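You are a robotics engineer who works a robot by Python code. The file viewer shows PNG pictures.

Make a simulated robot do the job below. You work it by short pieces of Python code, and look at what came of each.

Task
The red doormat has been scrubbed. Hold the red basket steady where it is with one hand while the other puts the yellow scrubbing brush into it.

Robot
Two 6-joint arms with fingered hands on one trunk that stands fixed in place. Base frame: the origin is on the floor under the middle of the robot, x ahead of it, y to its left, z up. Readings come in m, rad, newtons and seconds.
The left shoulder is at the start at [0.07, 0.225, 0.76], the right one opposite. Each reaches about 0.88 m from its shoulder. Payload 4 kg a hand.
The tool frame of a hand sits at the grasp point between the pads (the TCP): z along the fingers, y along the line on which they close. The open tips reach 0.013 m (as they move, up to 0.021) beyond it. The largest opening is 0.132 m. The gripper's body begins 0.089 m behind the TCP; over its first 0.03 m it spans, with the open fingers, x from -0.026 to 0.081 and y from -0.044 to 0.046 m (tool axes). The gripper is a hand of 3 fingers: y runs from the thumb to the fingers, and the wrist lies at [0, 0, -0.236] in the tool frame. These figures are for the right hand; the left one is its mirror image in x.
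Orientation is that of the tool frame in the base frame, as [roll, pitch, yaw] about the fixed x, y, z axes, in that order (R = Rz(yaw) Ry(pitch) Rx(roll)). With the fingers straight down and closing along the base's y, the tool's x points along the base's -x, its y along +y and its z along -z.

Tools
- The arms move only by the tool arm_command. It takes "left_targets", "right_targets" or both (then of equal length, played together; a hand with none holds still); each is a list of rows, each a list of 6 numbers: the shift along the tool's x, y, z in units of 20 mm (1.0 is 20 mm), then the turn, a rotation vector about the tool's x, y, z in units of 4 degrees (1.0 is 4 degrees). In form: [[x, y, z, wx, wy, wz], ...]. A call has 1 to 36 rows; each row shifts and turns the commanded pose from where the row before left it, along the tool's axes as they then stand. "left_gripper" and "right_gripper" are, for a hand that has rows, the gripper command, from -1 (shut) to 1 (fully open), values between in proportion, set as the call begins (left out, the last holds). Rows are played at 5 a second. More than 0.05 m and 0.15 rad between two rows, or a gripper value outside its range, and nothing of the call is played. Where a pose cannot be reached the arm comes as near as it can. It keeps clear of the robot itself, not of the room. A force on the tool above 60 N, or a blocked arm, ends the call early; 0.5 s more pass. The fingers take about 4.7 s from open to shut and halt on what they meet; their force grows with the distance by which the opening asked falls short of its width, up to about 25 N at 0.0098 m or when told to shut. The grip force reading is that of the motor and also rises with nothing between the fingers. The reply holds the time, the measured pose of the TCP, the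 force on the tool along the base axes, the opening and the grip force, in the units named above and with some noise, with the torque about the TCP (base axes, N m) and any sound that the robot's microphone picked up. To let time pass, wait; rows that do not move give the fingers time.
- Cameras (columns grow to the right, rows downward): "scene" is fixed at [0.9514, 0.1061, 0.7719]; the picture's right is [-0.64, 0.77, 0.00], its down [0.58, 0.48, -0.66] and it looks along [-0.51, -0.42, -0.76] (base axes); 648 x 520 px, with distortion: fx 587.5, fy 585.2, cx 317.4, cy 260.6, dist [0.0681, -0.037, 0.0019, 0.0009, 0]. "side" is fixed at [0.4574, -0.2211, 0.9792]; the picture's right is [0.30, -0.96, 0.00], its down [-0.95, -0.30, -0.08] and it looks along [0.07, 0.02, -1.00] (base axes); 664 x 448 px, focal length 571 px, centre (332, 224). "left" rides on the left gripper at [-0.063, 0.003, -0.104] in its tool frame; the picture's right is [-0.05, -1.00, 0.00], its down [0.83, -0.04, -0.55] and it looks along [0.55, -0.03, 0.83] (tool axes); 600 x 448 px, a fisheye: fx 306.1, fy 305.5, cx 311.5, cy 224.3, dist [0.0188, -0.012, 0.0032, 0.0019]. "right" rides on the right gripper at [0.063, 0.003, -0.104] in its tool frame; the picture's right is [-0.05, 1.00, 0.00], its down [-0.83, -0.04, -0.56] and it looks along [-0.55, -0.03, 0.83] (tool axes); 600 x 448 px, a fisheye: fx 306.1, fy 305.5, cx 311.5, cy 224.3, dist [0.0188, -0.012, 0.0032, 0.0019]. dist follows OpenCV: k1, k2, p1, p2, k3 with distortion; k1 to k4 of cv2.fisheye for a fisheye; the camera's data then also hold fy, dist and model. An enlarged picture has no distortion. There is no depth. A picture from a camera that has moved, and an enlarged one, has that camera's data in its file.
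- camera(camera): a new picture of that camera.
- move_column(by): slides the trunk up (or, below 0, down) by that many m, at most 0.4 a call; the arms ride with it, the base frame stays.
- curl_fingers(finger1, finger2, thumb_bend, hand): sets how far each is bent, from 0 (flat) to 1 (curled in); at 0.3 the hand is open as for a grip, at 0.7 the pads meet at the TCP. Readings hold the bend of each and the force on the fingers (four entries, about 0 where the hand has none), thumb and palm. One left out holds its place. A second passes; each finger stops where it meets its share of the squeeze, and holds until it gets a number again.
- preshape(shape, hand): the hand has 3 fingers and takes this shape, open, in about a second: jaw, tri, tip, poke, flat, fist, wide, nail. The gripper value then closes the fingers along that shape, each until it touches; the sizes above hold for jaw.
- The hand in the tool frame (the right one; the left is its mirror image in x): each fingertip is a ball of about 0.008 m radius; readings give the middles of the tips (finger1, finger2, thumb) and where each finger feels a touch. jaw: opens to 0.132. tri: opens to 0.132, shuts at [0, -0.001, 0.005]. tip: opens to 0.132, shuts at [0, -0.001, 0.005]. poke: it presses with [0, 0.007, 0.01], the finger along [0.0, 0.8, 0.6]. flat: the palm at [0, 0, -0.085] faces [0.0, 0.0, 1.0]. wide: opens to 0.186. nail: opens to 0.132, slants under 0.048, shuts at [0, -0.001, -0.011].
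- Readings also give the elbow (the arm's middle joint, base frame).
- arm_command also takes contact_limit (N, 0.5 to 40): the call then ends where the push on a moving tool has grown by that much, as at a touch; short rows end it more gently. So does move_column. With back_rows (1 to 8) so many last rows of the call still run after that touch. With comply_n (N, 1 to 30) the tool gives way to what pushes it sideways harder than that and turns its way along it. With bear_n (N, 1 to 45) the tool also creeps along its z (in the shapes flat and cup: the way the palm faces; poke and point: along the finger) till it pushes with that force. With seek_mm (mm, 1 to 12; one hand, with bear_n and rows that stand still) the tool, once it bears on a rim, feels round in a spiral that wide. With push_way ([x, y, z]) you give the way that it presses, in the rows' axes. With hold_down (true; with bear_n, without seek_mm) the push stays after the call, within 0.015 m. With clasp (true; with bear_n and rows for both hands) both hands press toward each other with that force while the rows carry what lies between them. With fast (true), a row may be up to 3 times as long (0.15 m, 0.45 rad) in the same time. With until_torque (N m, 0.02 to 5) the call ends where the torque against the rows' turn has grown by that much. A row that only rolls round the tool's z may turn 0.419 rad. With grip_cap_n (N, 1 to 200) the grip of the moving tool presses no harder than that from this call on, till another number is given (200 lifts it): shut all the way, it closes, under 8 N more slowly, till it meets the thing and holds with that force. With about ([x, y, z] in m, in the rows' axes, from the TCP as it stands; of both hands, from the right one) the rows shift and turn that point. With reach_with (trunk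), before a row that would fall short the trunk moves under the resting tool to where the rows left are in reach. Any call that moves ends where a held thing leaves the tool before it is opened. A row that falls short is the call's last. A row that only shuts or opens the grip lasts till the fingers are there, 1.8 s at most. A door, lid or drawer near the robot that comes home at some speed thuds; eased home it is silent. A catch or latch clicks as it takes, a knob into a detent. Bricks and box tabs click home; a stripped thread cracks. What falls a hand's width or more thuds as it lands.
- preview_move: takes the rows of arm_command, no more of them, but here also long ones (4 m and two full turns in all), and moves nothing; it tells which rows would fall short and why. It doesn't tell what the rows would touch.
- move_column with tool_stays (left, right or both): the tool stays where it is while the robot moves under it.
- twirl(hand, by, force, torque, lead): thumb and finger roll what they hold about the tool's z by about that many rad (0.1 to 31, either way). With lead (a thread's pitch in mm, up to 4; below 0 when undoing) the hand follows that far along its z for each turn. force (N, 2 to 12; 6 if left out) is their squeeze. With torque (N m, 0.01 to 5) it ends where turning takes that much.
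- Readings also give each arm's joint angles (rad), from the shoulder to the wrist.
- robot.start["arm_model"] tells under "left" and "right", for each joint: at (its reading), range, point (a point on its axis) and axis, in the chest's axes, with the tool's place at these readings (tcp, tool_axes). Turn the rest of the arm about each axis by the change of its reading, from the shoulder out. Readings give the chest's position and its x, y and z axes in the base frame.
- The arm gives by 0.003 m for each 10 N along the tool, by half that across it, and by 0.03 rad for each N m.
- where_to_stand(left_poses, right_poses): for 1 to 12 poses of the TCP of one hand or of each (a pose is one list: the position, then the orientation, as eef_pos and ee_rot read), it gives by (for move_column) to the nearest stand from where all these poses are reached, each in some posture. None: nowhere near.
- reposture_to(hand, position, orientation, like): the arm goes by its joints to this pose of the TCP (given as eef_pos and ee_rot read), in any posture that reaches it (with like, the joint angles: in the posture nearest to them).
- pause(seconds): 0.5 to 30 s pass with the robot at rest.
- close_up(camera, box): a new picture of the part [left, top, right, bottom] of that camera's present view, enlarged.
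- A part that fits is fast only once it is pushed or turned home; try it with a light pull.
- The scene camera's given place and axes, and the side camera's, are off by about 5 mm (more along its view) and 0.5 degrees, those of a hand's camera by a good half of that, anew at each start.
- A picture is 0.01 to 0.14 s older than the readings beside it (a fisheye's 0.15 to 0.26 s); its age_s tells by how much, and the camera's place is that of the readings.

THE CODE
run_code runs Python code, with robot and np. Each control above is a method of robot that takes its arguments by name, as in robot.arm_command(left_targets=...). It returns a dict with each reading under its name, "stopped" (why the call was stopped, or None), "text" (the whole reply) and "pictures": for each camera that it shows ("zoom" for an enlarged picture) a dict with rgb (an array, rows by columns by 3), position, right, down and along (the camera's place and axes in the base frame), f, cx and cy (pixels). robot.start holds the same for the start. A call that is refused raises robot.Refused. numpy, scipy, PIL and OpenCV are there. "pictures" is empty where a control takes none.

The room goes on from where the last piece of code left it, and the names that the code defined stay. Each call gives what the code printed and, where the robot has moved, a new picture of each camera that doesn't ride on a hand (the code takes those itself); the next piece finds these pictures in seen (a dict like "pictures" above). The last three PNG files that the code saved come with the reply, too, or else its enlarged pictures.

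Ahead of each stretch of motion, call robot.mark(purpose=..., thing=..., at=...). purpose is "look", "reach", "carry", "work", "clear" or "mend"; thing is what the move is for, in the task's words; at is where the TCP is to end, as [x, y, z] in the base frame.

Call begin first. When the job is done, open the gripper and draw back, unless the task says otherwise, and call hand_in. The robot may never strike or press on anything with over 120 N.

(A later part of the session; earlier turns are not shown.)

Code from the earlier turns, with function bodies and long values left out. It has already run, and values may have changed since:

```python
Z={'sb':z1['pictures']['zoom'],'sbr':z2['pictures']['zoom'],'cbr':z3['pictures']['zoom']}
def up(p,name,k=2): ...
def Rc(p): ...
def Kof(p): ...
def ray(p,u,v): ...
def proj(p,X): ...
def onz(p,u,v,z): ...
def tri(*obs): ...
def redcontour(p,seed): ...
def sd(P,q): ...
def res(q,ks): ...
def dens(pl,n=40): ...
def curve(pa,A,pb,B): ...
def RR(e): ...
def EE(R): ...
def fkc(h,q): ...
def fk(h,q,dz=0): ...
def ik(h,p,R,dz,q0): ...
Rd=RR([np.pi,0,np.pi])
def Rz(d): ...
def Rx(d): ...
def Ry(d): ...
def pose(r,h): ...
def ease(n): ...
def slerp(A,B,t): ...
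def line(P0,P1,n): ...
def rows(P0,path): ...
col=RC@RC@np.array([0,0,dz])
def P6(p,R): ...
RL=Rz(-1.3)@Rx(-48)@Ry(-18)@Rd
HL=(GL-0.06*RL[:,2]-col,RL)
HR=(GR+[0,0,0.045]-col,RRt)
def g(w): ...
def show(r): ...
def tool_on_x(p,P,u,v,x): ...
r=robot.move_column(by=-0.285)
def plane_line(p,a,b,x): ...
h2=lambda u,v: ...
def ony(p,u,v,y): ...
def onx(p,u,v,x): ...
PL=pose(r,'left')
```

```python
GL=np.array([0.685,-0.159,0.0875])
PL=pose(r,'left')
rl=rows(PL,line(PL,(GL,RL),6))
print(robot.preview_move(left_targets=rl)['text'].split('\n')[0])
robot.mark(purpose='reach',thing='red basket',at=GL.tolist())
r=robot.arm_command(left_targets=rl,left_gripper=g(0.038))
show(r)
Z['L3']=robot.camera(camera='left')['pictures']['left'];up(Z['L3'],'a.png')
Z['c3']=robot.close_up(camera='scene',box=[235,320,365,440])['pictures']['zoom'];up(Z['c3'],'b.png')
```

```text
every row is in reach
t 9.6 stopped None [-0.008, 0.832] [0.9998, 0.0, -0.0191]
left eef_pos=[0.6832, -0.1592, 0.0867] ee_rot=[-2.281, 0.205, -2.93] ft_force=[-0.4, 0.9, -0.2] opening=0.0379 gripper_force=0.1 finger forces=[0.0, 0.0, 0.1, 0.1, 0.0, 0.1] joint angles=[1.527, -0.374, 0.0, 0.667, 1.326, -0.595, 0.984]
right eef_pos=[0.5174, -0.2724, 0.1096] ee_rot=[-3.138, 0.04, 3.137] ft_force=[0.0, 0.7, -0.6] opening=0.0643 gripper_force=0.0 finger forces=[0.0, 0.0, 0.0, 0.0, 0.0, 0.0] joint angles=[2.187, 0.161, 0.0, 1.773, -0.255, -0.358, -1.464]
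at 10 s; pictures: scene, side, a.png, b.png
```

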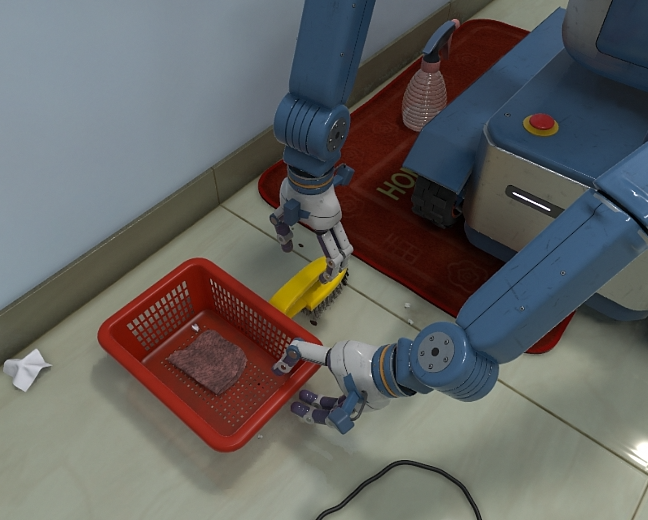

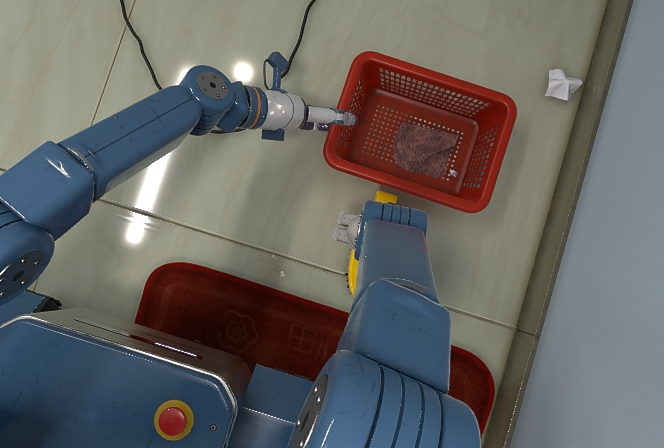

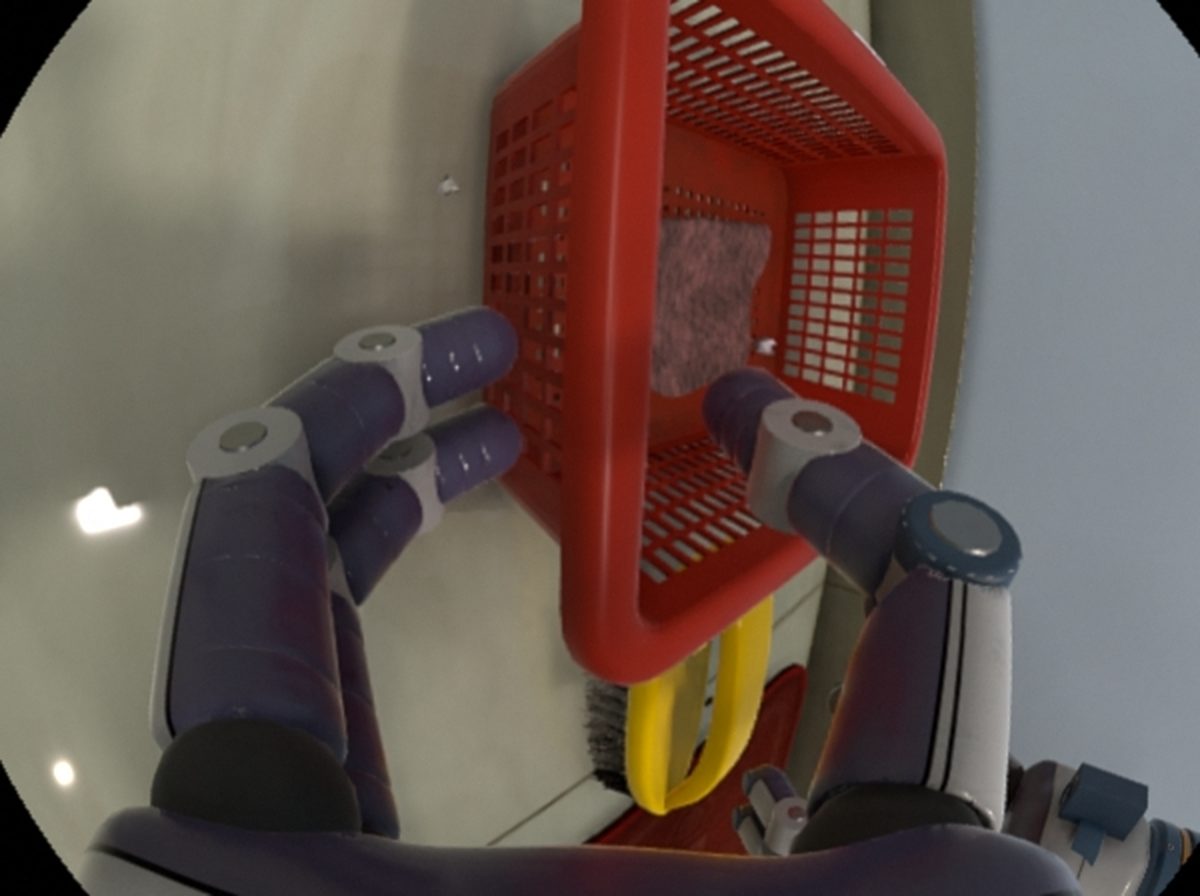

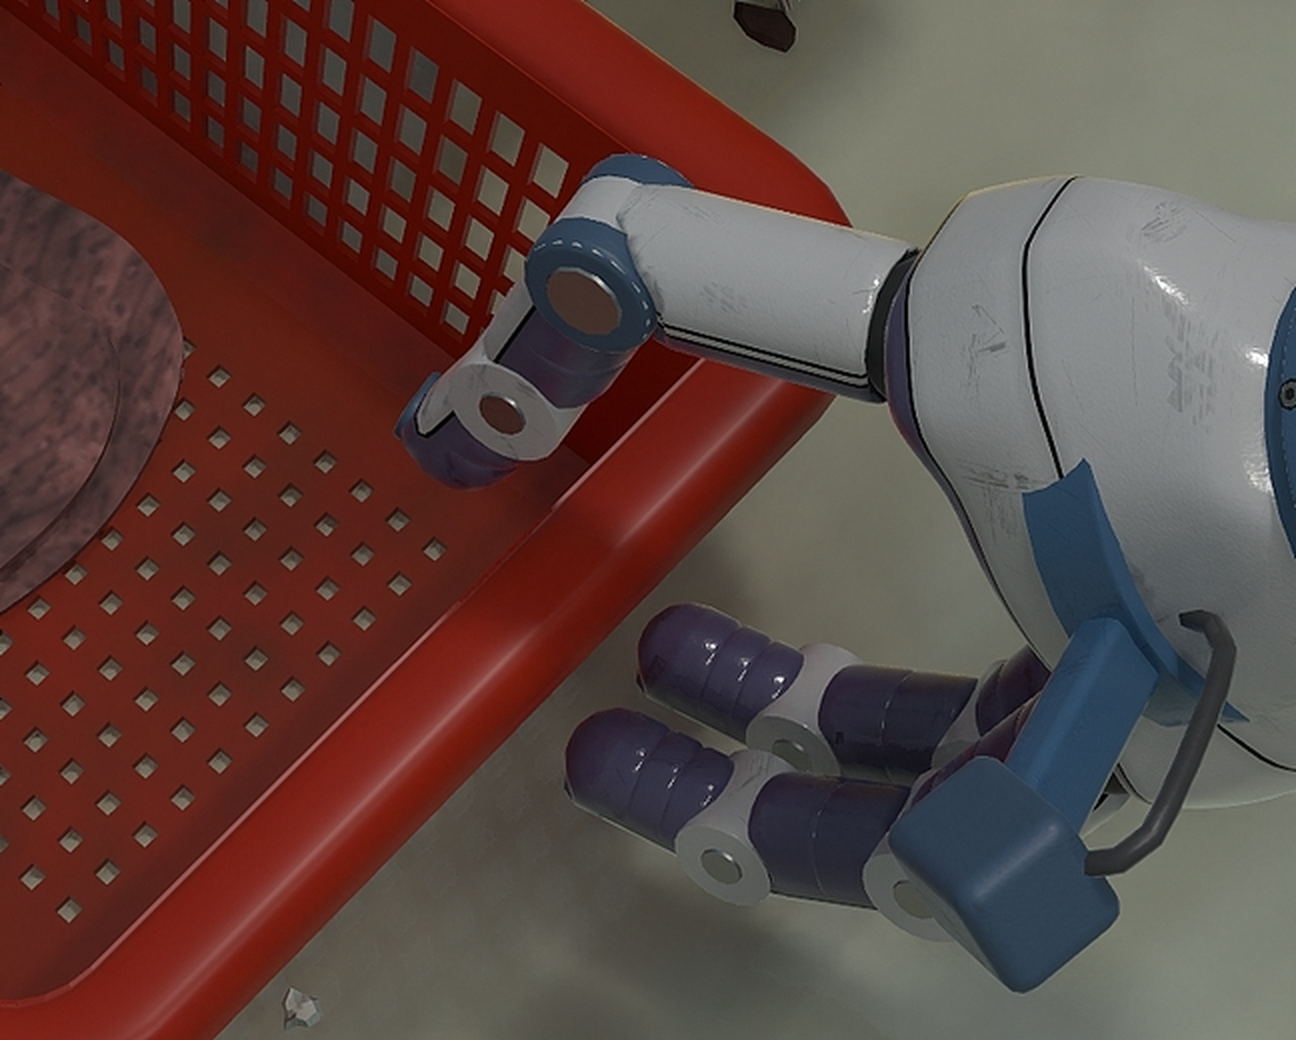

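```python
robot.mark(purpose='work',thing='red basket',at=GL.tolist())
r=robot.arm_command(left_targets=[[0]*6],left_gripper=-1,grip_cap_n=8)
show(r);print(r['text'])
Z['L4']=robot.camera(camera='left')['pictures']['left'];up(Z['L4'],'a.png')
Z['c4']=robot.close_up(camera='scene',box=[235,320,365,440])['pictures']['zoom'];up(Z['c4'],'b.png')
```

```text
t 11.4 stopped None [-0.008, 0.832] [0.9998, 0.0, -0.0193]
left eef_pos=[0.6829, -0.1597, 0.0853] ee_rot=[-2.28, 0.207, -2.928] ft_force=[-1.0, -0.3, 0.1] opening=0.0107 gripper_force=6.5 finger forces=[3.0, 2.1, 0.0, 0.0, 5.3, 0.0] joint angles=[1.525, -0.375, 0.0, 0.665, 1.328, -0.593, 0.986]
right eef_pos=[0.5174, -0.2724, 0.1095] ee_rot=[-3.138, 0.04, 3.137] ft_force=[-0.1, 0.3, 0.0] opening=0.0643 gripper_force=0.0 finger forces=[0.1, 0.0, 0.0, 0.0, 0.1, 0.1] joint angles=[2.187, 0.161, 0.0, 1.773, -0.255, -0.358, -1.464]
time: 11.4
left_eef_pos: [0.6829, -0.1597, 0.0853]
left_ee_rot: [-2.28, 0.207, -2.928]
left_ft_force: [-1.0, -0.3, 0.1]
left_mean force: [-0.07, 0.01, 0.05]
left_ft_torque: [-0.03, 0.01, 0.03]
left_opening: 0.0107
left_gripper_force: 6.5
left_shape: jaw
left_bend: [0.67, 0.7, 0.65]
left_finger forces: [3.0, 2.1, 0.0, 0.0, 5.3, 0.0]
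left_fingertips: [[-0.0128, 0.0126, 0.0056], [0.0124, 0.0077, 0.0051], [0.0005, -0.0161, 0.004]]
left_touch: [[-0.0129, 0.0083, 0.0011], [0.01, 0.0025, 0.0015], [0.0005, -0.0094, 0.0027]]
left_joint angles: [1.525, -0.375, 0.0, 0.665, 1.328, -0.593, 0.986]
left_elbow: [0.3695, 0.1035, 0.43]
right_eef_pos: [0.5174, -0.2724, 0.1095]
right_ee_rot: [-3.138, 0.04, 3.137]
right_ft_force: [-0.1, 0.3, 0.0]
right_mean force: [-0.06, 0.05, -0.1]
right_ft_torque: [0.02, -0.01, -0.01]
right_opening: 0.0643
right_gripper_force: 0.0
right_shape: jaw
right_bend: [0.51, 0.51, 0.5]
right_finger forces: [0.1, 0.0, 0.0, 0.0, 0.1, 0.1]
right_fingertips: [[0.0121, 0.0408, 0.0053], [-0.0123, 0.0402, 0.005], [0.0002, -0.041, 0.0046]]
right_joint angles: [2.187, 0.161, 0.0, 1.773, -0.255, -0.358, -1.464]
right_elbow: [0.3473, -0.2763, 0.6365]
left joints allow a turn about the tool's z of: [4.014, -1.92]
trunk travel left (down, up): [-0.008, 0.832]
chest position: [0.0101, -0.0007, 0.4739]
chest axes: [[0.9998, 0.0, -0.0193], [0.0, 1.0, 0.0], [0.0193, 0.0, 0.9998]]
at 11 s; pictures: scene, side, a.png, b.png
```

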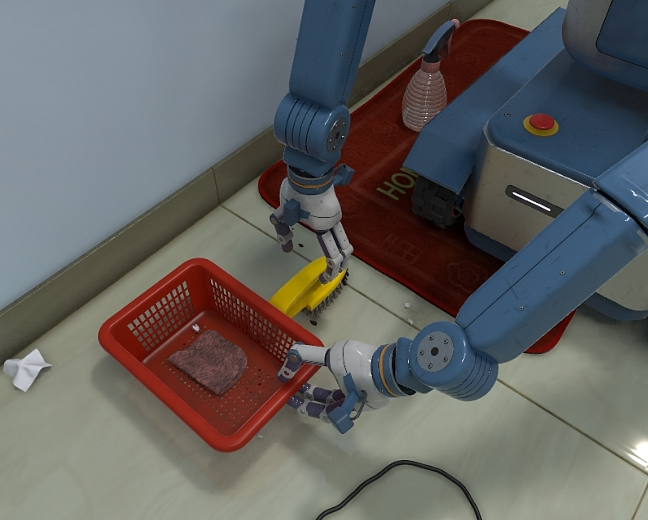

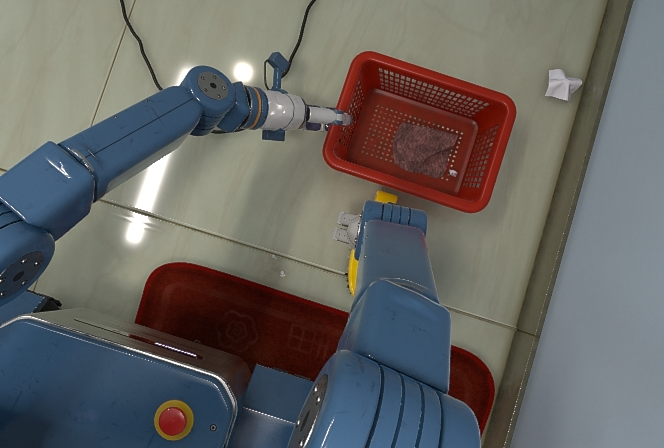

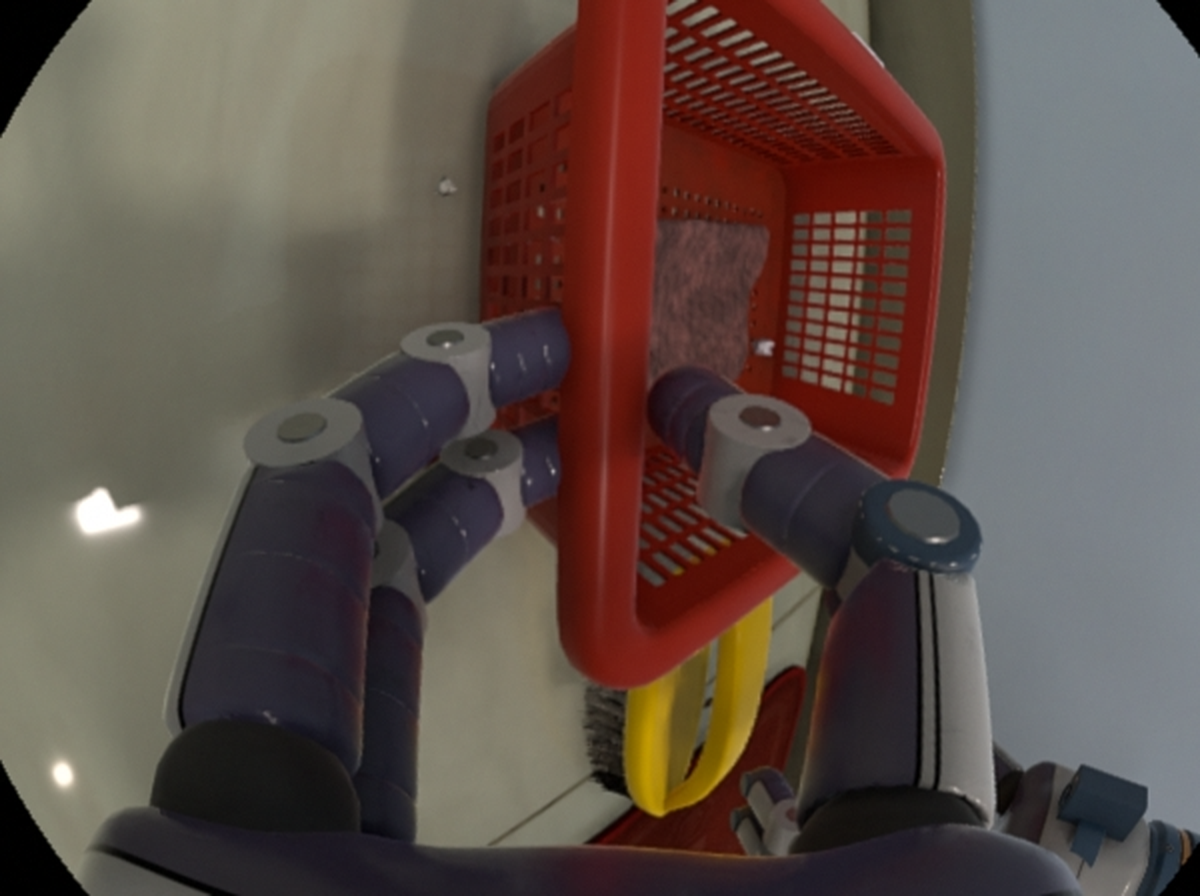

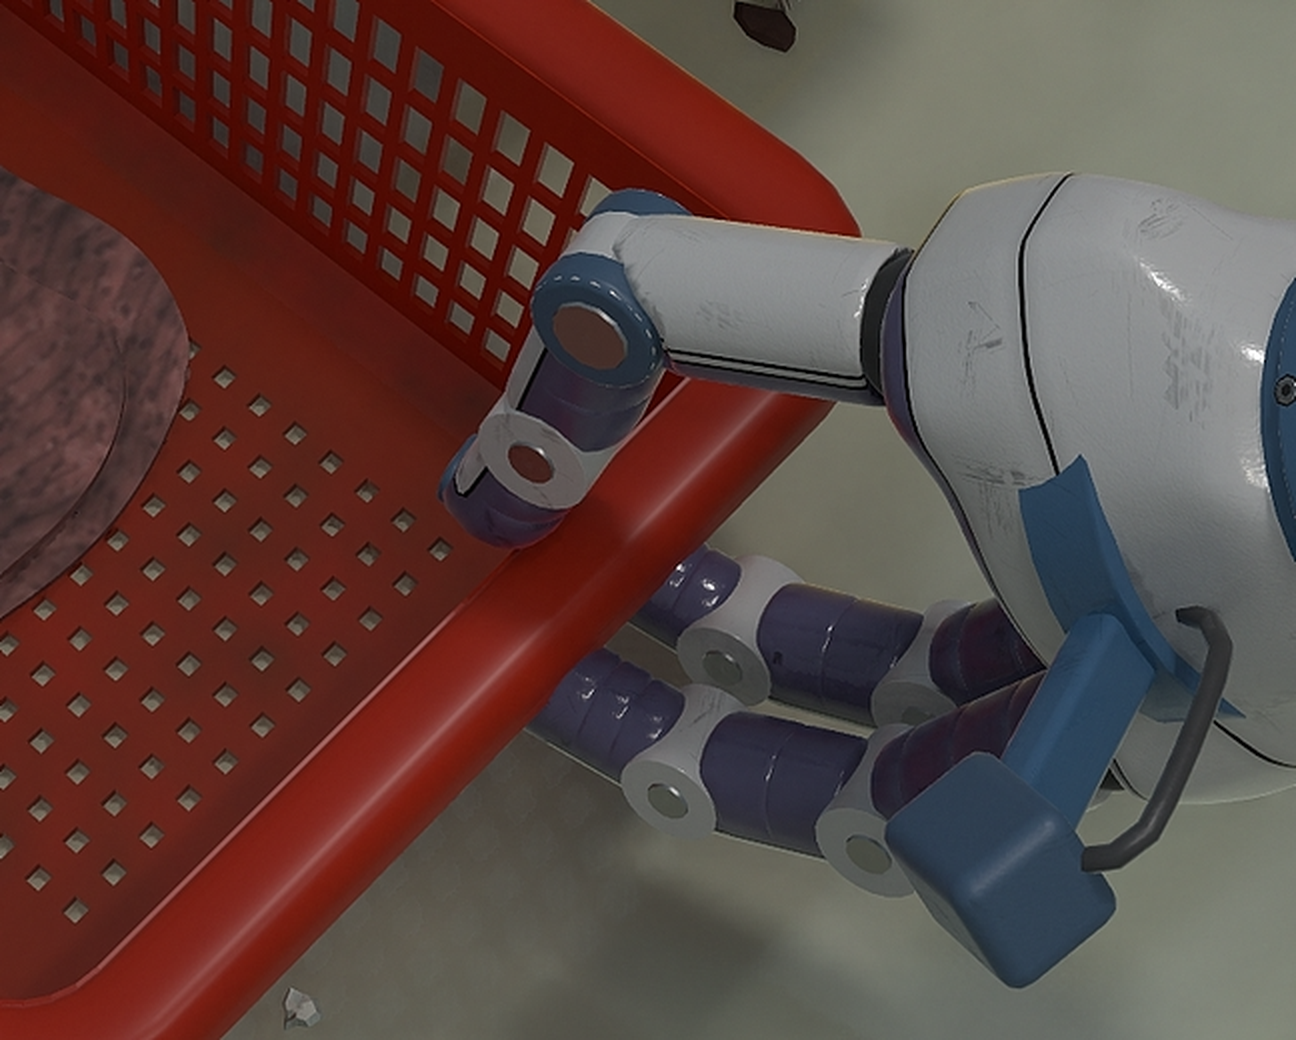

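```python
GR=np.array([0.515,-0.2706,0.072]);RRt=Ry(-1)@Rd
PR=pose(r,'right')
robot.mark(purpose='reach',thing='yellow scrubbing brush',at=GR.tolist())
r=robot.arm_command(right_targets=rows(PR,line(PR,(GR,RRt),5)),right_gripper=g(0.046))
show(r)
Z['R5']=robot.camera(camera='right')['pictures']['right'];up(Z['R5'],'a.png')
Z['L5b']=robot.close_up(camera='left',box=[280,280,430,430])['pictures']['zoom'];up(Z['L5b'],'b.png')
Z['c5']=robot.close_up(camera='scene',box=[255,215,375,335])['pictures']['zoom'];up(Z['c5'],'c.png')
```

```text
t 12.9 stopped None [-0.008, 0.832] [0.9998, 0.0, -0.0192]
left eef_pos=[0.683, -0.1596, 0.0854] ee_rot=[-2.28, 0.207, -2.928] ft_force=[0.6, -1.0, -0.6] opening=0.0099 gripper_force=8.2 finger forces=[3.7, 3.1, 0.0, 0.0, 6.8, 0.0] joint angles=[1.525, -0.375, 0.0, 0.665, 1.328, -0.593, 0.984]
right eef_pos=[0.5165, -0.2698, 0.0718] ee_rot=[3.14, 0.02, -3.137] ft_force=[-0.4, -0.1, -0.1] opening=0.0463 gripper_force=0.0 finger forces=[0.1, 0.1, 0.0, 0.0, 0.0, 0.1] joint angles=[2.079, 0.148, 0.0, 1.71, -0.208, -0.328, -1.511]
at 13 s; pictures: scene, side, a.png, b.png, c.png
```

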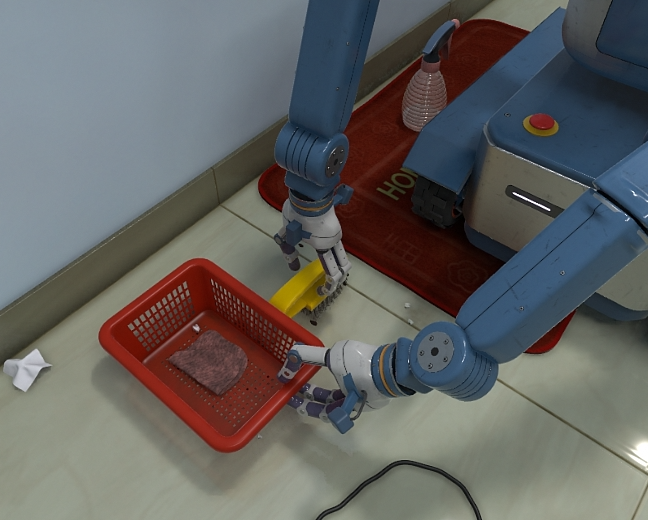

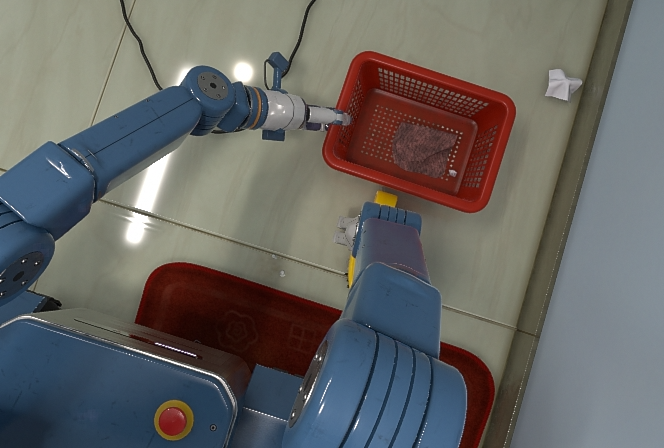

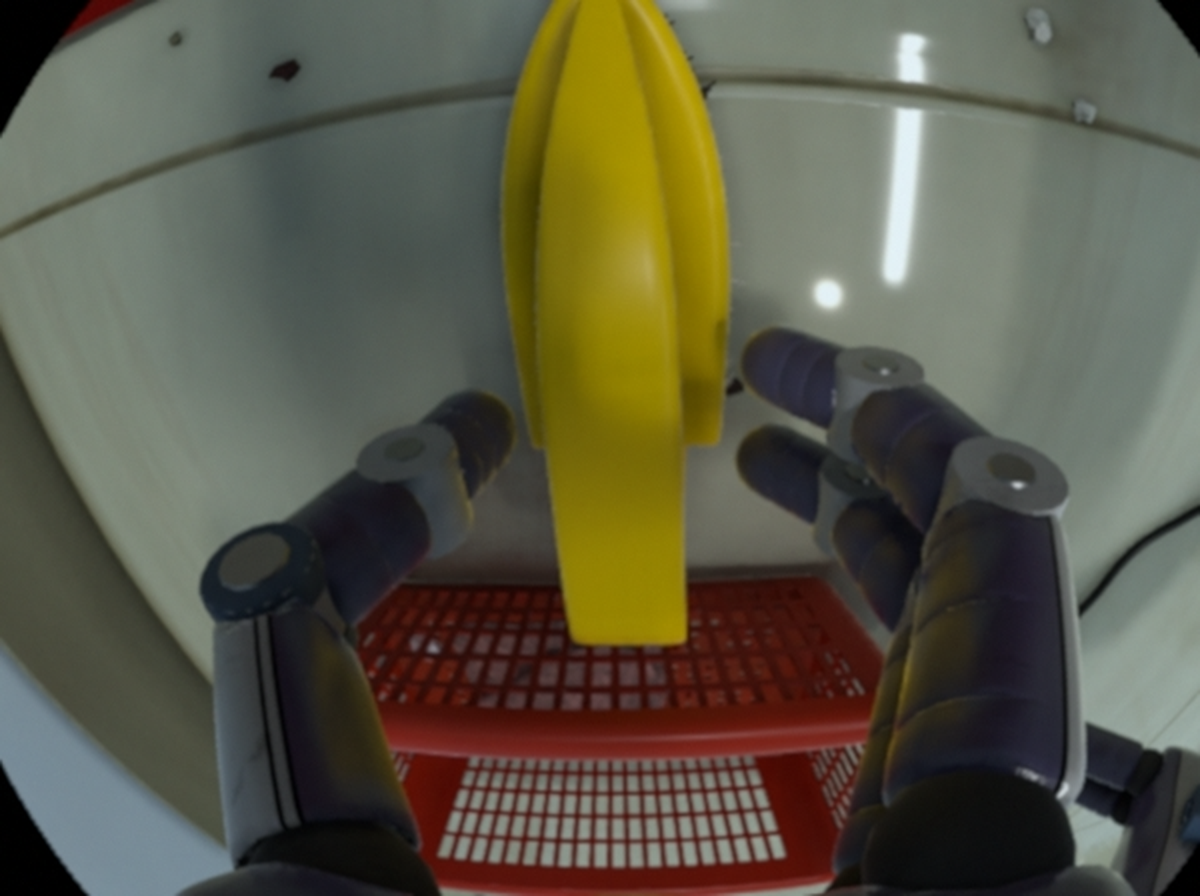

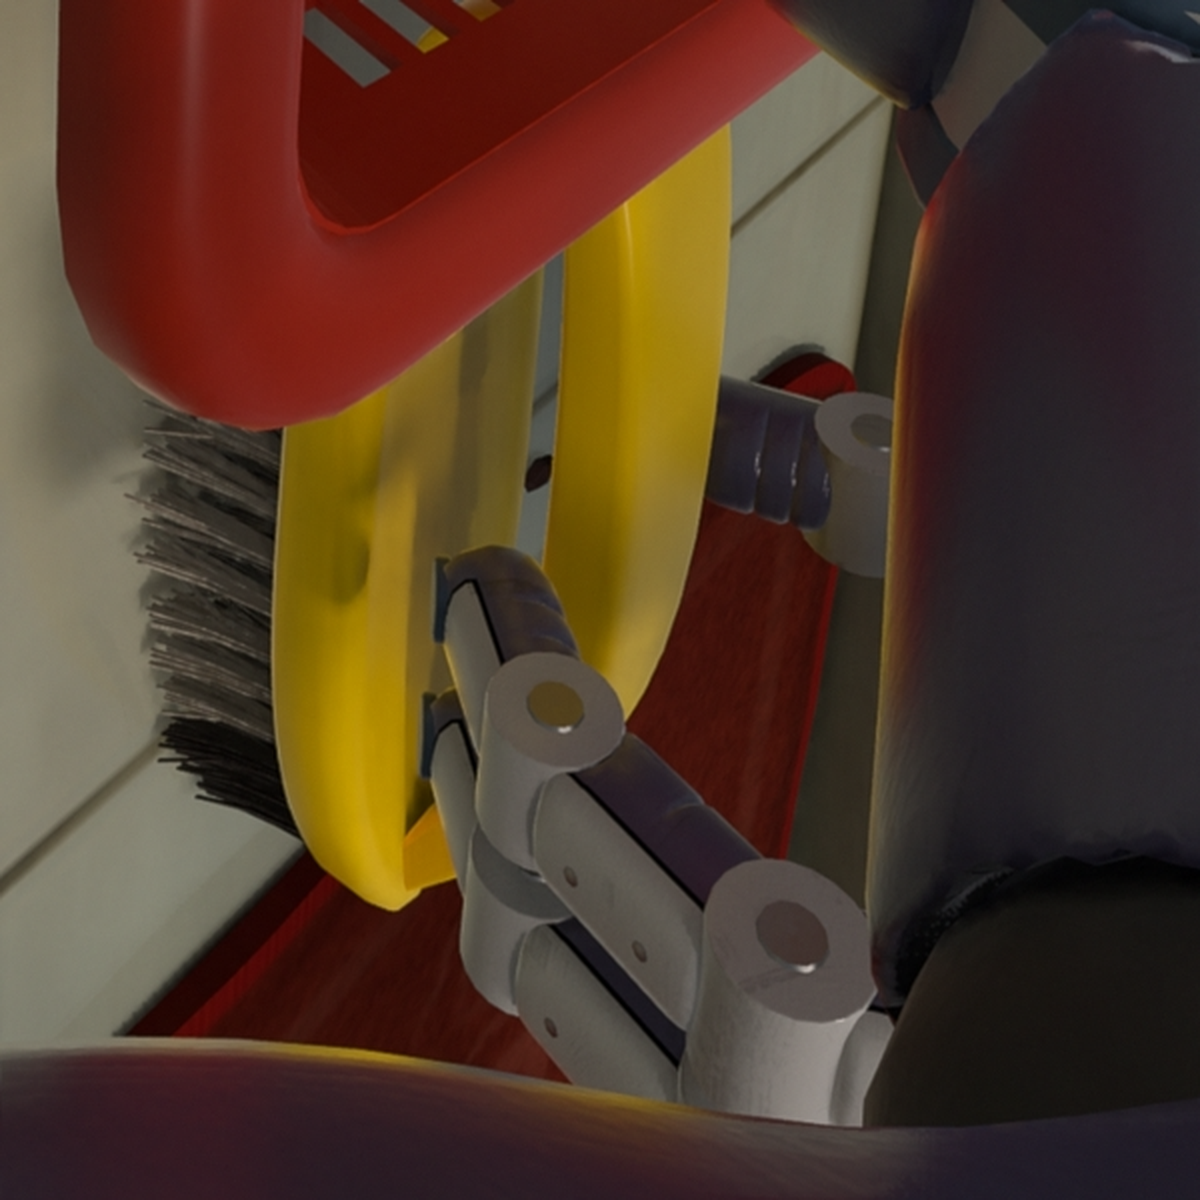

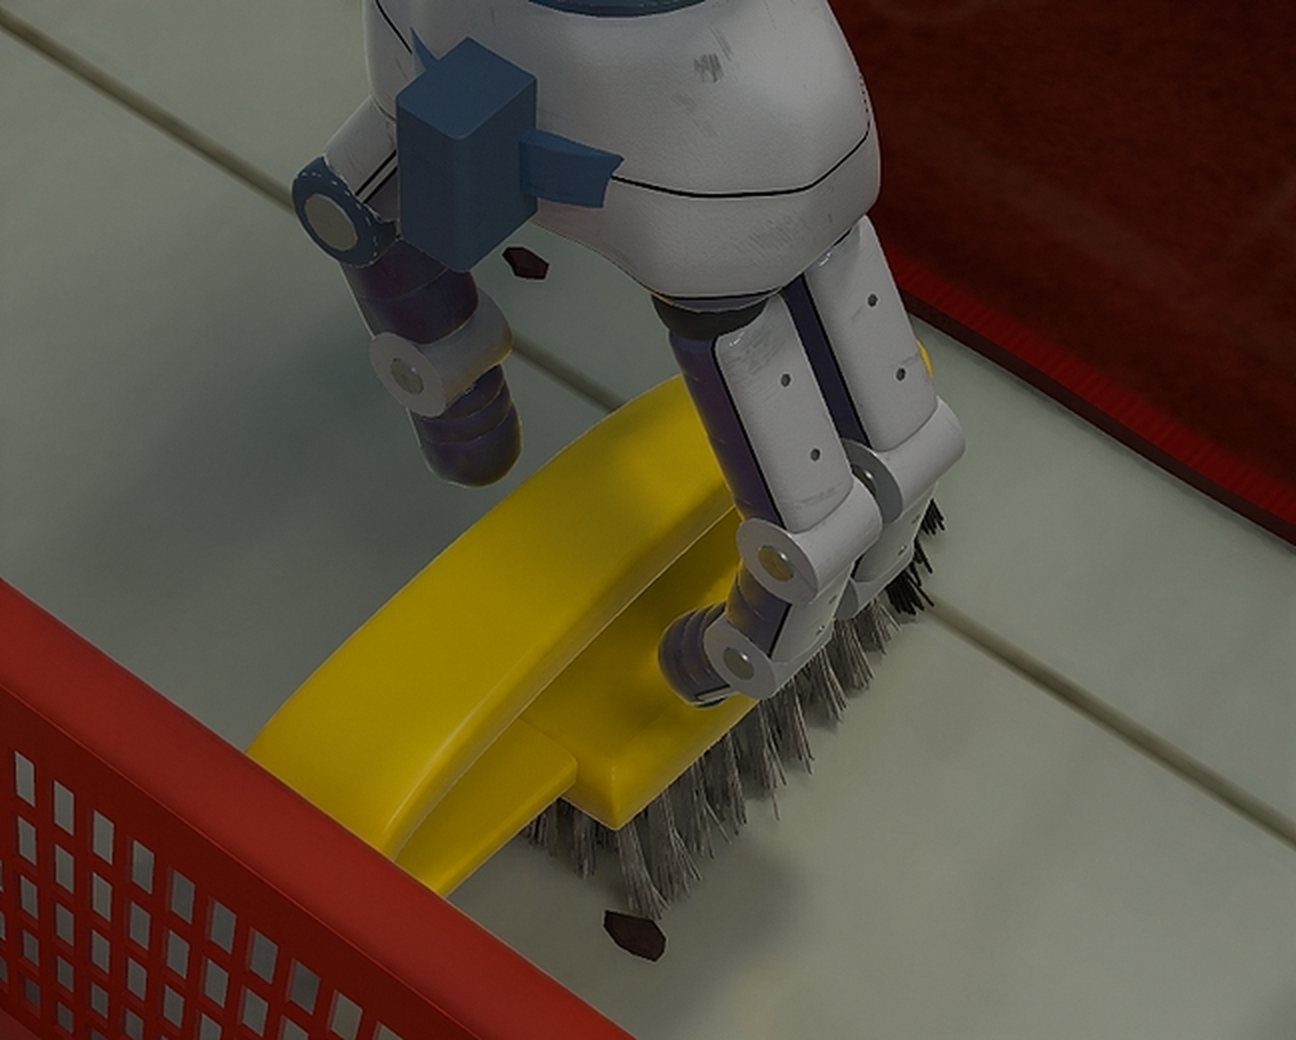

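```python
robot.mark(purpose='reach',thing='yellow scrubbing brush',at=[0.5165,-0.2715,0.072])
r=robot.arm_command(right_targets=[[0,-0.09,-0.04,0,0,0]]+[[0]*6]*6,right_gripper=-1,grip_cap_n=13)
show(r);print(r['right_fingertips'],r.get('right_touch'),r.get('right_mean force'))
Z['R6']=robot.camera(camera='right')['pictures']['right'];up(Z['R6'],'a.png')
Z['L6b']=robot.close_up(camera='left',box=[280,280,430,430])['pictures']['zoom'];up(Z['L6b'],'b.png')
Z['c6']=robot.close_up(camera='scene',box=[255,215,375,335])['pictures']['zoom'];up(Z['c6'],'c.png')
```

```text
t 14.7 stopped None [-0.008, 0.832] [0.9998, 0.0, -0.0193]
left eef_pos=[0.683, -0.1596, 0.0853] ee_rot=[-2.28, 0.207, -2.928] ft_force=[-0.4, 0.1, 0.2] opening=0.01 gripper_force=7.9 finger forces=[4.5, 2.6, 0.1, 0.0, 7.0, 0.1] joint angles=[1.525, -0.375, 0.0, 0.665, 1.328, -0.593, 0.984]
right eef_pos=[0.517, -0.272, 0.0739] ee_rot=[3.14, 0.02, -3.137] ft_force=[-1.1, 0.1, 0.3] opening=0.0247 gripper_force=12.5 finger forces=[5.3, 6.1, 0.1, 0.0, 11.4, 0.0] joint angles=[2.08, 0.152, 0.0, 1.71, -0.211, -0.332, -1.511]
[[0.0119, 0.0188, 0.0049], [-0.0121, 0.0191, 0.0051], [-0.0009, -0.021, 0.0031]] [[0.0113, 0.0132, 0.0053], [-0.0116, 0.013, 0.0045], [-0.0003, -0.0145, 0.0028]] [0.09, -0.07, 0.19]
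at 15 s; pictures: scene, side, a.png, b.png, c.png
```

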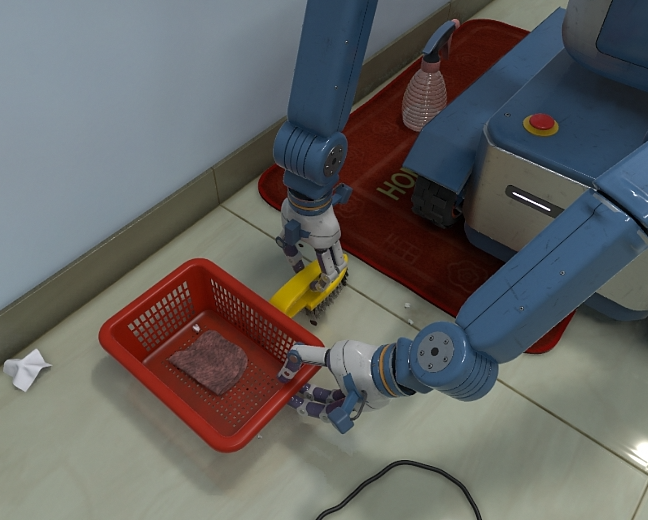

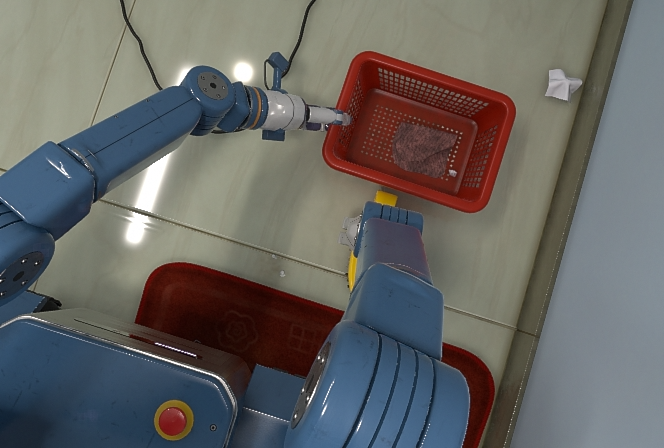

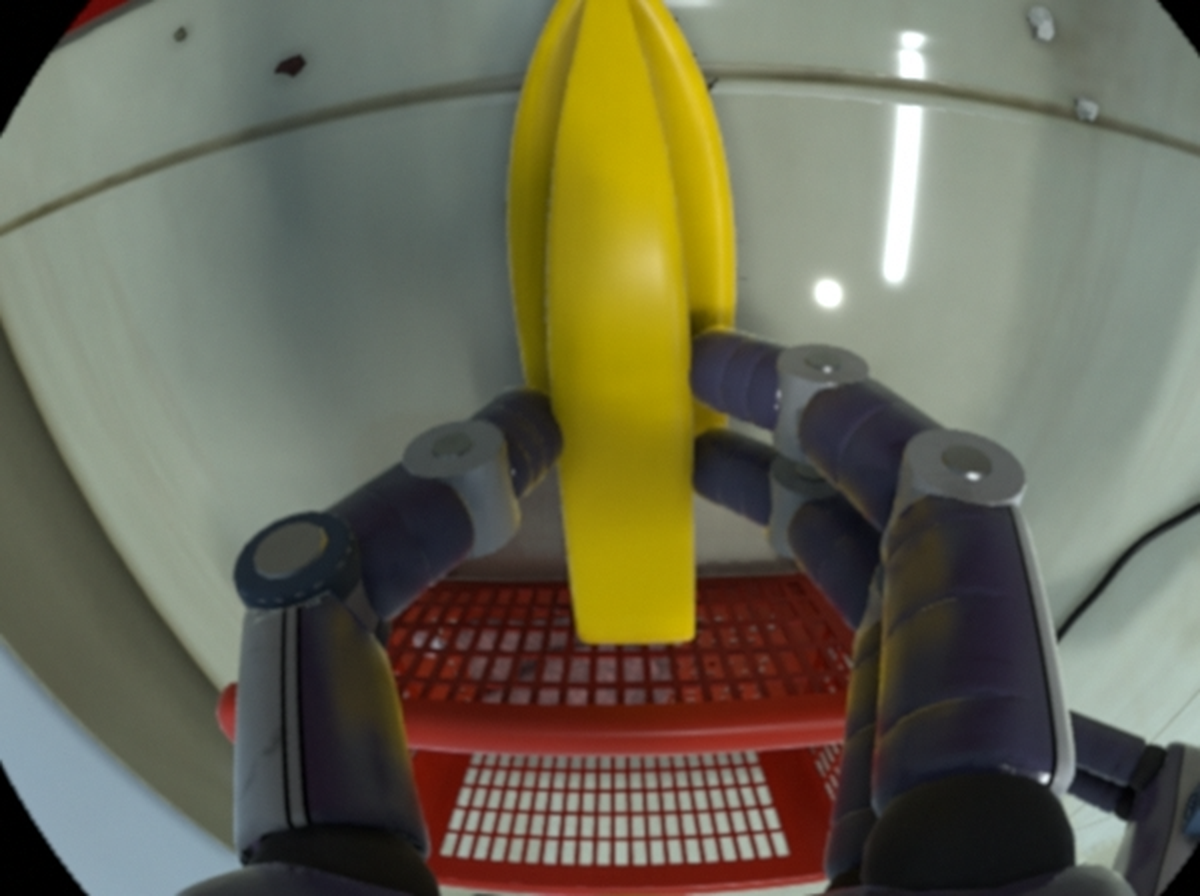

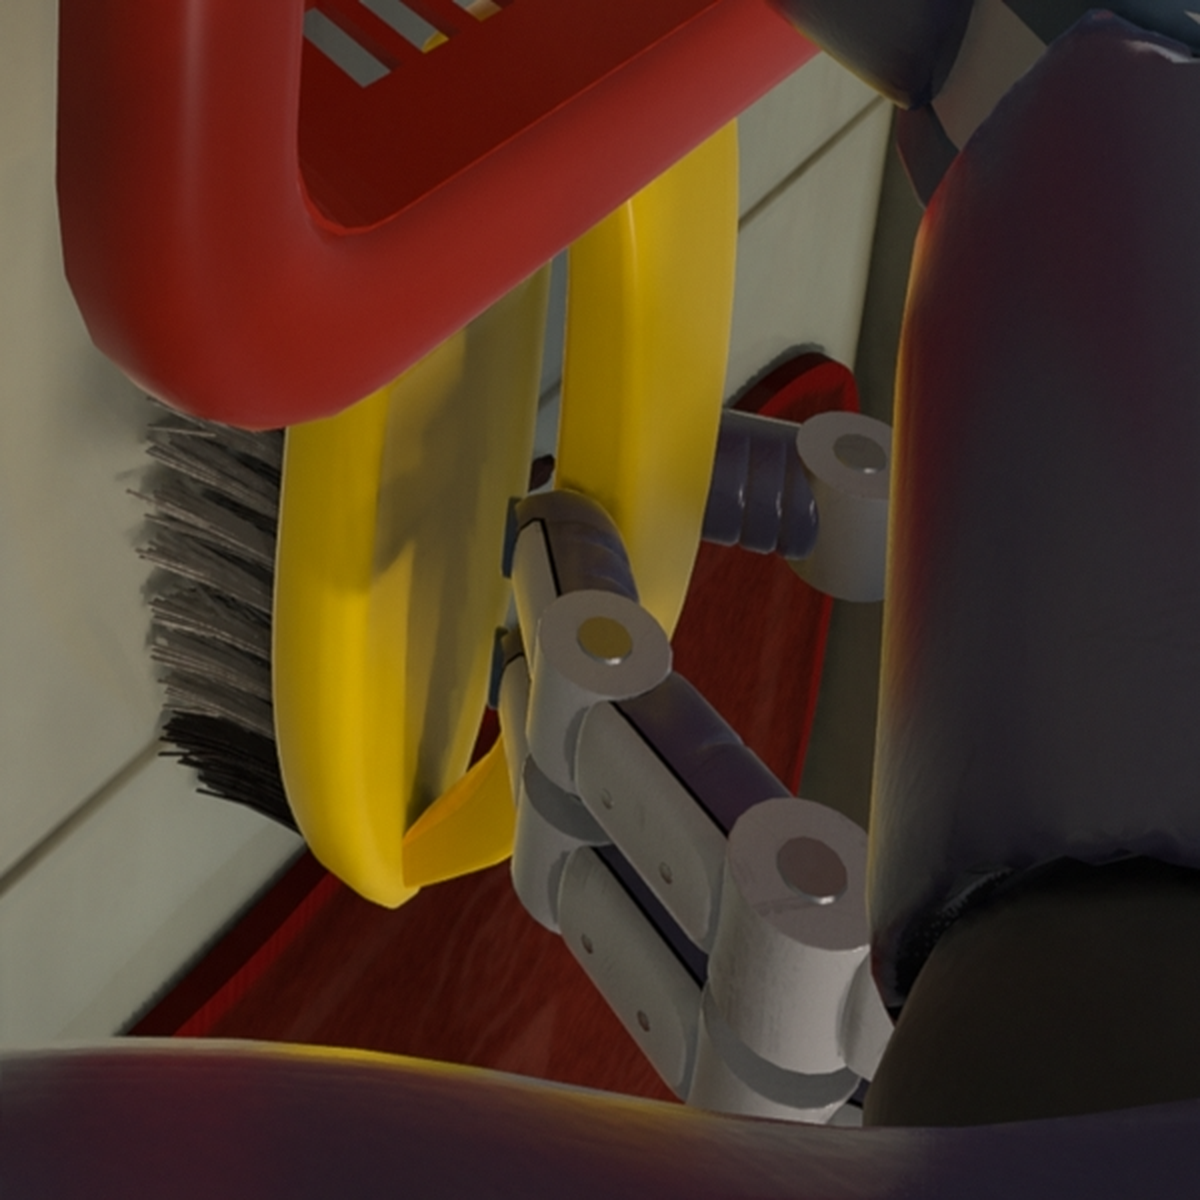

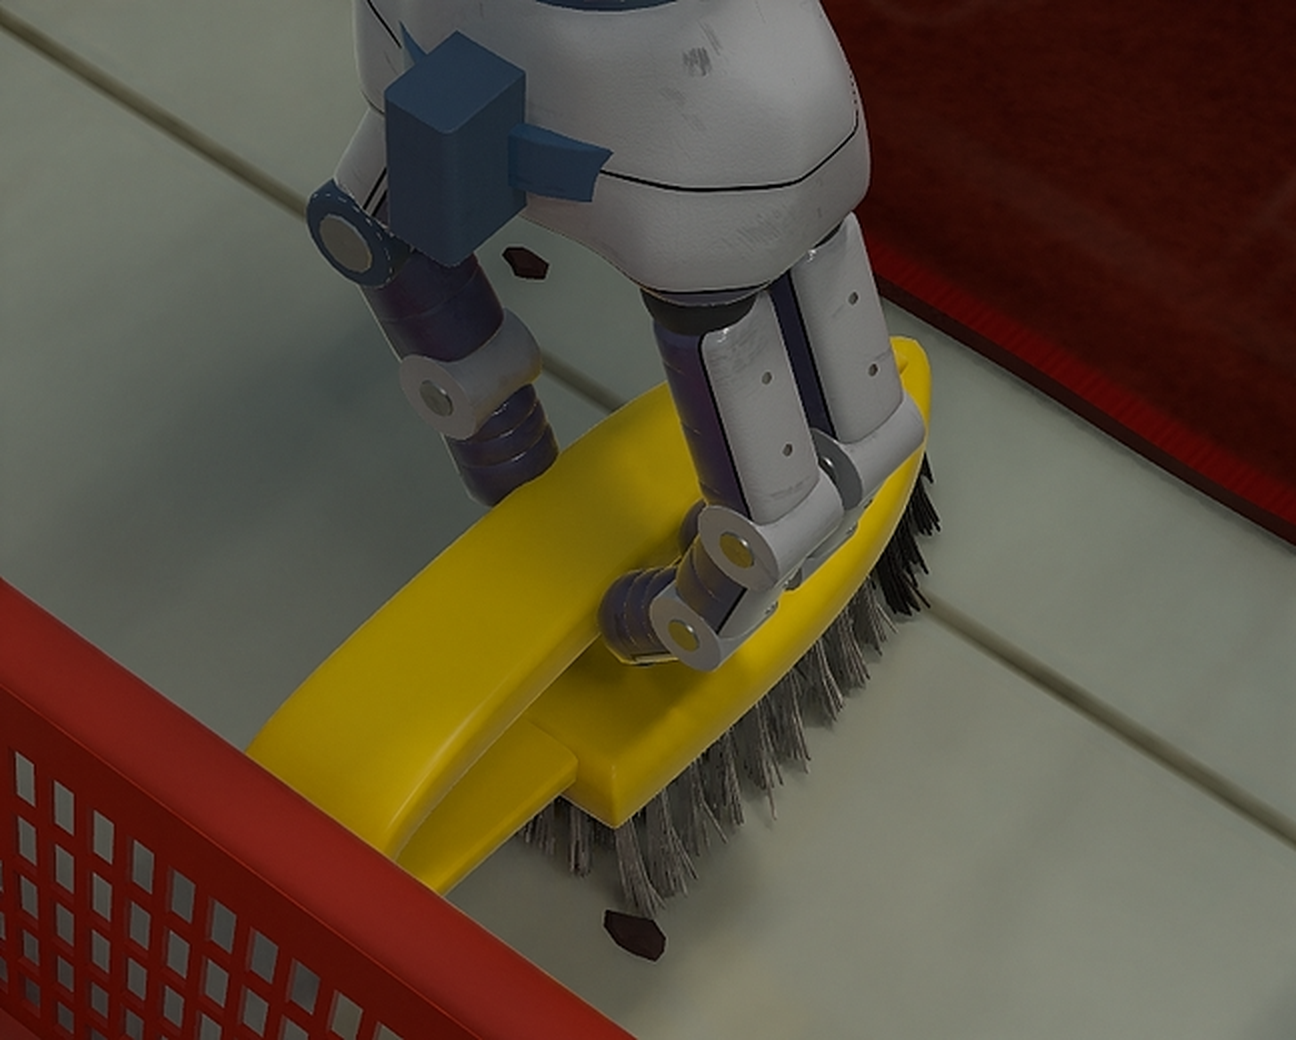

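```python
from scipy.interpolate import PchipInterpolator
from scipy.spatial import cKDTree
PG=pose(r,'right')
outl=np.array([(0.5422,-0.245),(0.5107,-0.2436),(0.4858,-0.2438),(0.4598,-0.2483),(0.4334,-0.2589),(0.4219,-0.2729),(0.4389,-0.2846),(0.4641,-0.2942),(0.4929,-0.2989),(0.518,-0.2993),(0.5434,-0.2972)])
BP=[[*q,z] for q in dens(outl,4) for z in(0,0.02,0.043)]+[[x,y,z] for x in np.linspace(0.545,0.602,6) for y in(-0.254,-0.271,-0.288) for z in(0.038,0.055,0.07)]
BT=(np.array(BP)-PG[0])@PG[1]
def rrect(a,b,rad,z):
    pts=[]
    for k,(sx,sy) in enumerate([(1,1),(-1,1),(-1,-1),(1,-1)]):
        for t in np.linspace(k*np.pi/2,(k+1)*np.pi/2,6): pts.append([sx*(a-rad)+rad*np.cos(t),sy*(b-rad)+rad*np.sin(t)])
    pts=dens(pts+[pts[0]],50);return np.c_[pts,np.full(len(pts),z)]@Rz(-1.3).T+[0.703,-0.2875,0]
BK=np.concatenate([rrect(0.066+0.017*u,0.097+0.024*u,0.016,0.015+0.08*u) for u in np.linspace(0,1,17)]+[rrect(0.1,0.1388,0.033,z) for z in(0.083,0.094)])
tree=cKDTree(BK)
PLh=pose(r,'left');TH=PLh[0]+dens([[0,-0.016,0.004],[0,-0.025,-0.02],[0,-0.044,-0.047],[0,-0.03,-0.1]],5)@PLh[1].T
GP=np.array([0.697,-0.286,0.085]);YAW=67;ROLL=4
W=np.array([[0,*PG[0],0],[0.05,0.506,-0.272,0.12,0.02],[0.105,0.512,-0.274,0.175,0.2],[0.16,0.555,-0.279,0.202,0.5],[0.25,0.645,-0.287,0.203,0.9],[0.305,0.692,-0.289,0.18,1],[0.345,0.697,-0.289,0.14,1]])
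sp=PchipInterpolator(W[:,0]/W[-1,0],W[:,1:])
def ori(u): return Rz(YAW*u)@Rx(-ROLL*u)@PG[1]
carry=[(v[:3],ori(v[3])) for v in sp(ease(20))]
q=r['right_joint angles']
for p,R in carry+line(carry[-1],(GP,ori(1)),5):
    P=p+BT@R.T;q,e=ik('right',p,R,-0.285,q)
    print(p,'basket',tree.query(P)[0].min().round(3),'thumb',(cKDTree(P).query(TH)[0].min()-0.01).round(3),q.round(2),round(e,3))
print(robot.preview_move(right_targets=rows(PG,carry+line(carry[-1],(GP-[0,0,0.008],ori(1)),5)))['text'])
```

```text
[ 0.5162 -0.272   0.0758] basket 0.011 thumb 0.108 [ 2.08  0.15  0.    1.69 -0.2  -0.35 -1.53] 0.0
[ 0.514  -0.272   0.0814] basket 0.007 thumb 0.108 [ 2.1   0.16  0.    1.71 -0.21 -0.35 -1.52] 0.0
[ 0.5107 -0.272   0.0908] basket 0.008 thumb 0.11 [ 2.13  0.16  0.    1.74 -0.23 -0.35 -1.51] 0.0
[ 0.5075 -0.272   0.1039] basket 0.01 thumb 0.112 [ 2.17  0.17  0.    1.77 -0.24 -0.36 -1.5 ] 0.0
[ 0.506  -0.272   0.1205] basket 0.012 thumb 0.112 [ 2.22  0.17  0.    1.8  -0.26 -0.39 -1.5 ] 0.0
[ 0.507  -0.2724  0.1425] basket 0.016 thumb 0.11 [ 2.28  0.17  0.    1.82 -0.26 -0.43 -1.55] 0.0
[ 0.5101 -0.2734  0.1665] basket 0.037 thumb 0.106 [ 2.34  0.18  0.    1.82 -0.27 -0.48 -1.65] 0.0
[ 0.5182 -0.275   0.1845] basket 0.054 thumb 0.097 [ 2.37  0.17  0.    1.8  -0.26 -0.53 -1.79] 0.0
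[ 0.5413 -0.2776  0.199 ] basket 0.041 thumb 0.081 [ 2.36  0.16  0.    1.71 -0.22 -0.6  -2.01] 0.0
[ 0.5664 -0.2802  0.2023] basket 0.035 thumb 0.067 [ 2.32  0.15  0.    1.61 -0.19 -0.65 -2.2 ] 0.0
[ 0.5937 -0.2829  0.2027] basket 0.035 thumb 0.054 [ 2.26  0.14  0.    1.48 -0.15 -0.71 -2.39] 0.0
[ 0.6213 -0.2854  0.2029] basket 0.033 thumb 0.045 [ 2.19  0.14  0.    1.34 -0.12 -0.77 -2.56] 0.0
[ 0.6458 -0.287   0.203 ] basket 0.033 thumb 0.043 [ 2.13  0.13  0.    1.21 -0.1  -0.84 -2.68] 0.0
[ 0.6697 -0.2882  0.1973] basket 0.028 thumb 0.046 [ 2.04  0.12  0.    1.05 -0.07 -0.91 -2.77] 0.0
[ 0.6875 -0.2889  0.1864] basket 0.033 thumb 0.05 [ 1.95  0.11  0.    0.9  -0.05 -0.96 -2.82] 0.0
[ 0.6934 -0.289   0.1751] basket 0.029 thumb 0.049 [ 1.9   0.11  0.    0.83 -0.04 -0.97 -2.83] 0.0
[ 0.6957 -0.289   0.162 ] basket 0.026 thumb 0.043 [ 1.86  0.11  0.    0.8  -0.04 -0.97 -2.83] 0.0
[ 0.6967 -0.289   0.1503] basket 0.022 thumb 0.038 [ 1.83  0.11  0.    0.77 -0.03 -0.97 -2.84] 0.0
[ 0.697  -0.289   0.1426] basket 0.02 thumb 0.036 [ 1.81  0.11  0.    0.75 -0.03 -0.96 -2.84] 0.0
[ 0.697 -0.289  0.14 ] basket 0.019 thumb 0.036 [ 1.8   0.11  0.    0.75 -0.03 -0.96 -2.84] 0.0
[ 0.697  -0.2887  0.1347] basket 0.018 thumb 0.035 [ 1.79  0.11  0.    0.74 -0.03 -0.96 -2.84] 0.0
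[ 0.697 -0.288  0.121] basket 0.015 thumb 0.034 [ 1.75  0.11  0.    0.71 -0.02 -0.95 -2.84] 0.0
[ 0.697 -0.287  0.104] basket 0.011 thumb 0.032 [ 1.71  0.1   0.    0.67 -0.02 -0.94 -2.84] 0.0
[ 0.697  -0.2863  0.0903] basket 0.008 thumb 0.032 [ 1.66  0.1   0.    0.63 -0.01 -0.94 -2.84] 0.0
[ 0.697 -0.286  0.085] basket 0.009 thumb 0.033 [ 1.65  0.1   0.    0.61 -0.01 -0.94 -2.84] 0.0
every row is in reach
right fingertips at the last pose, as now bent (base frame): [[0.675, -0.289, 0.07], [0.685, -0.267, 0.07], [0.716, -0.293, 0.074]]
at 15 s; pictures: scene, side
```

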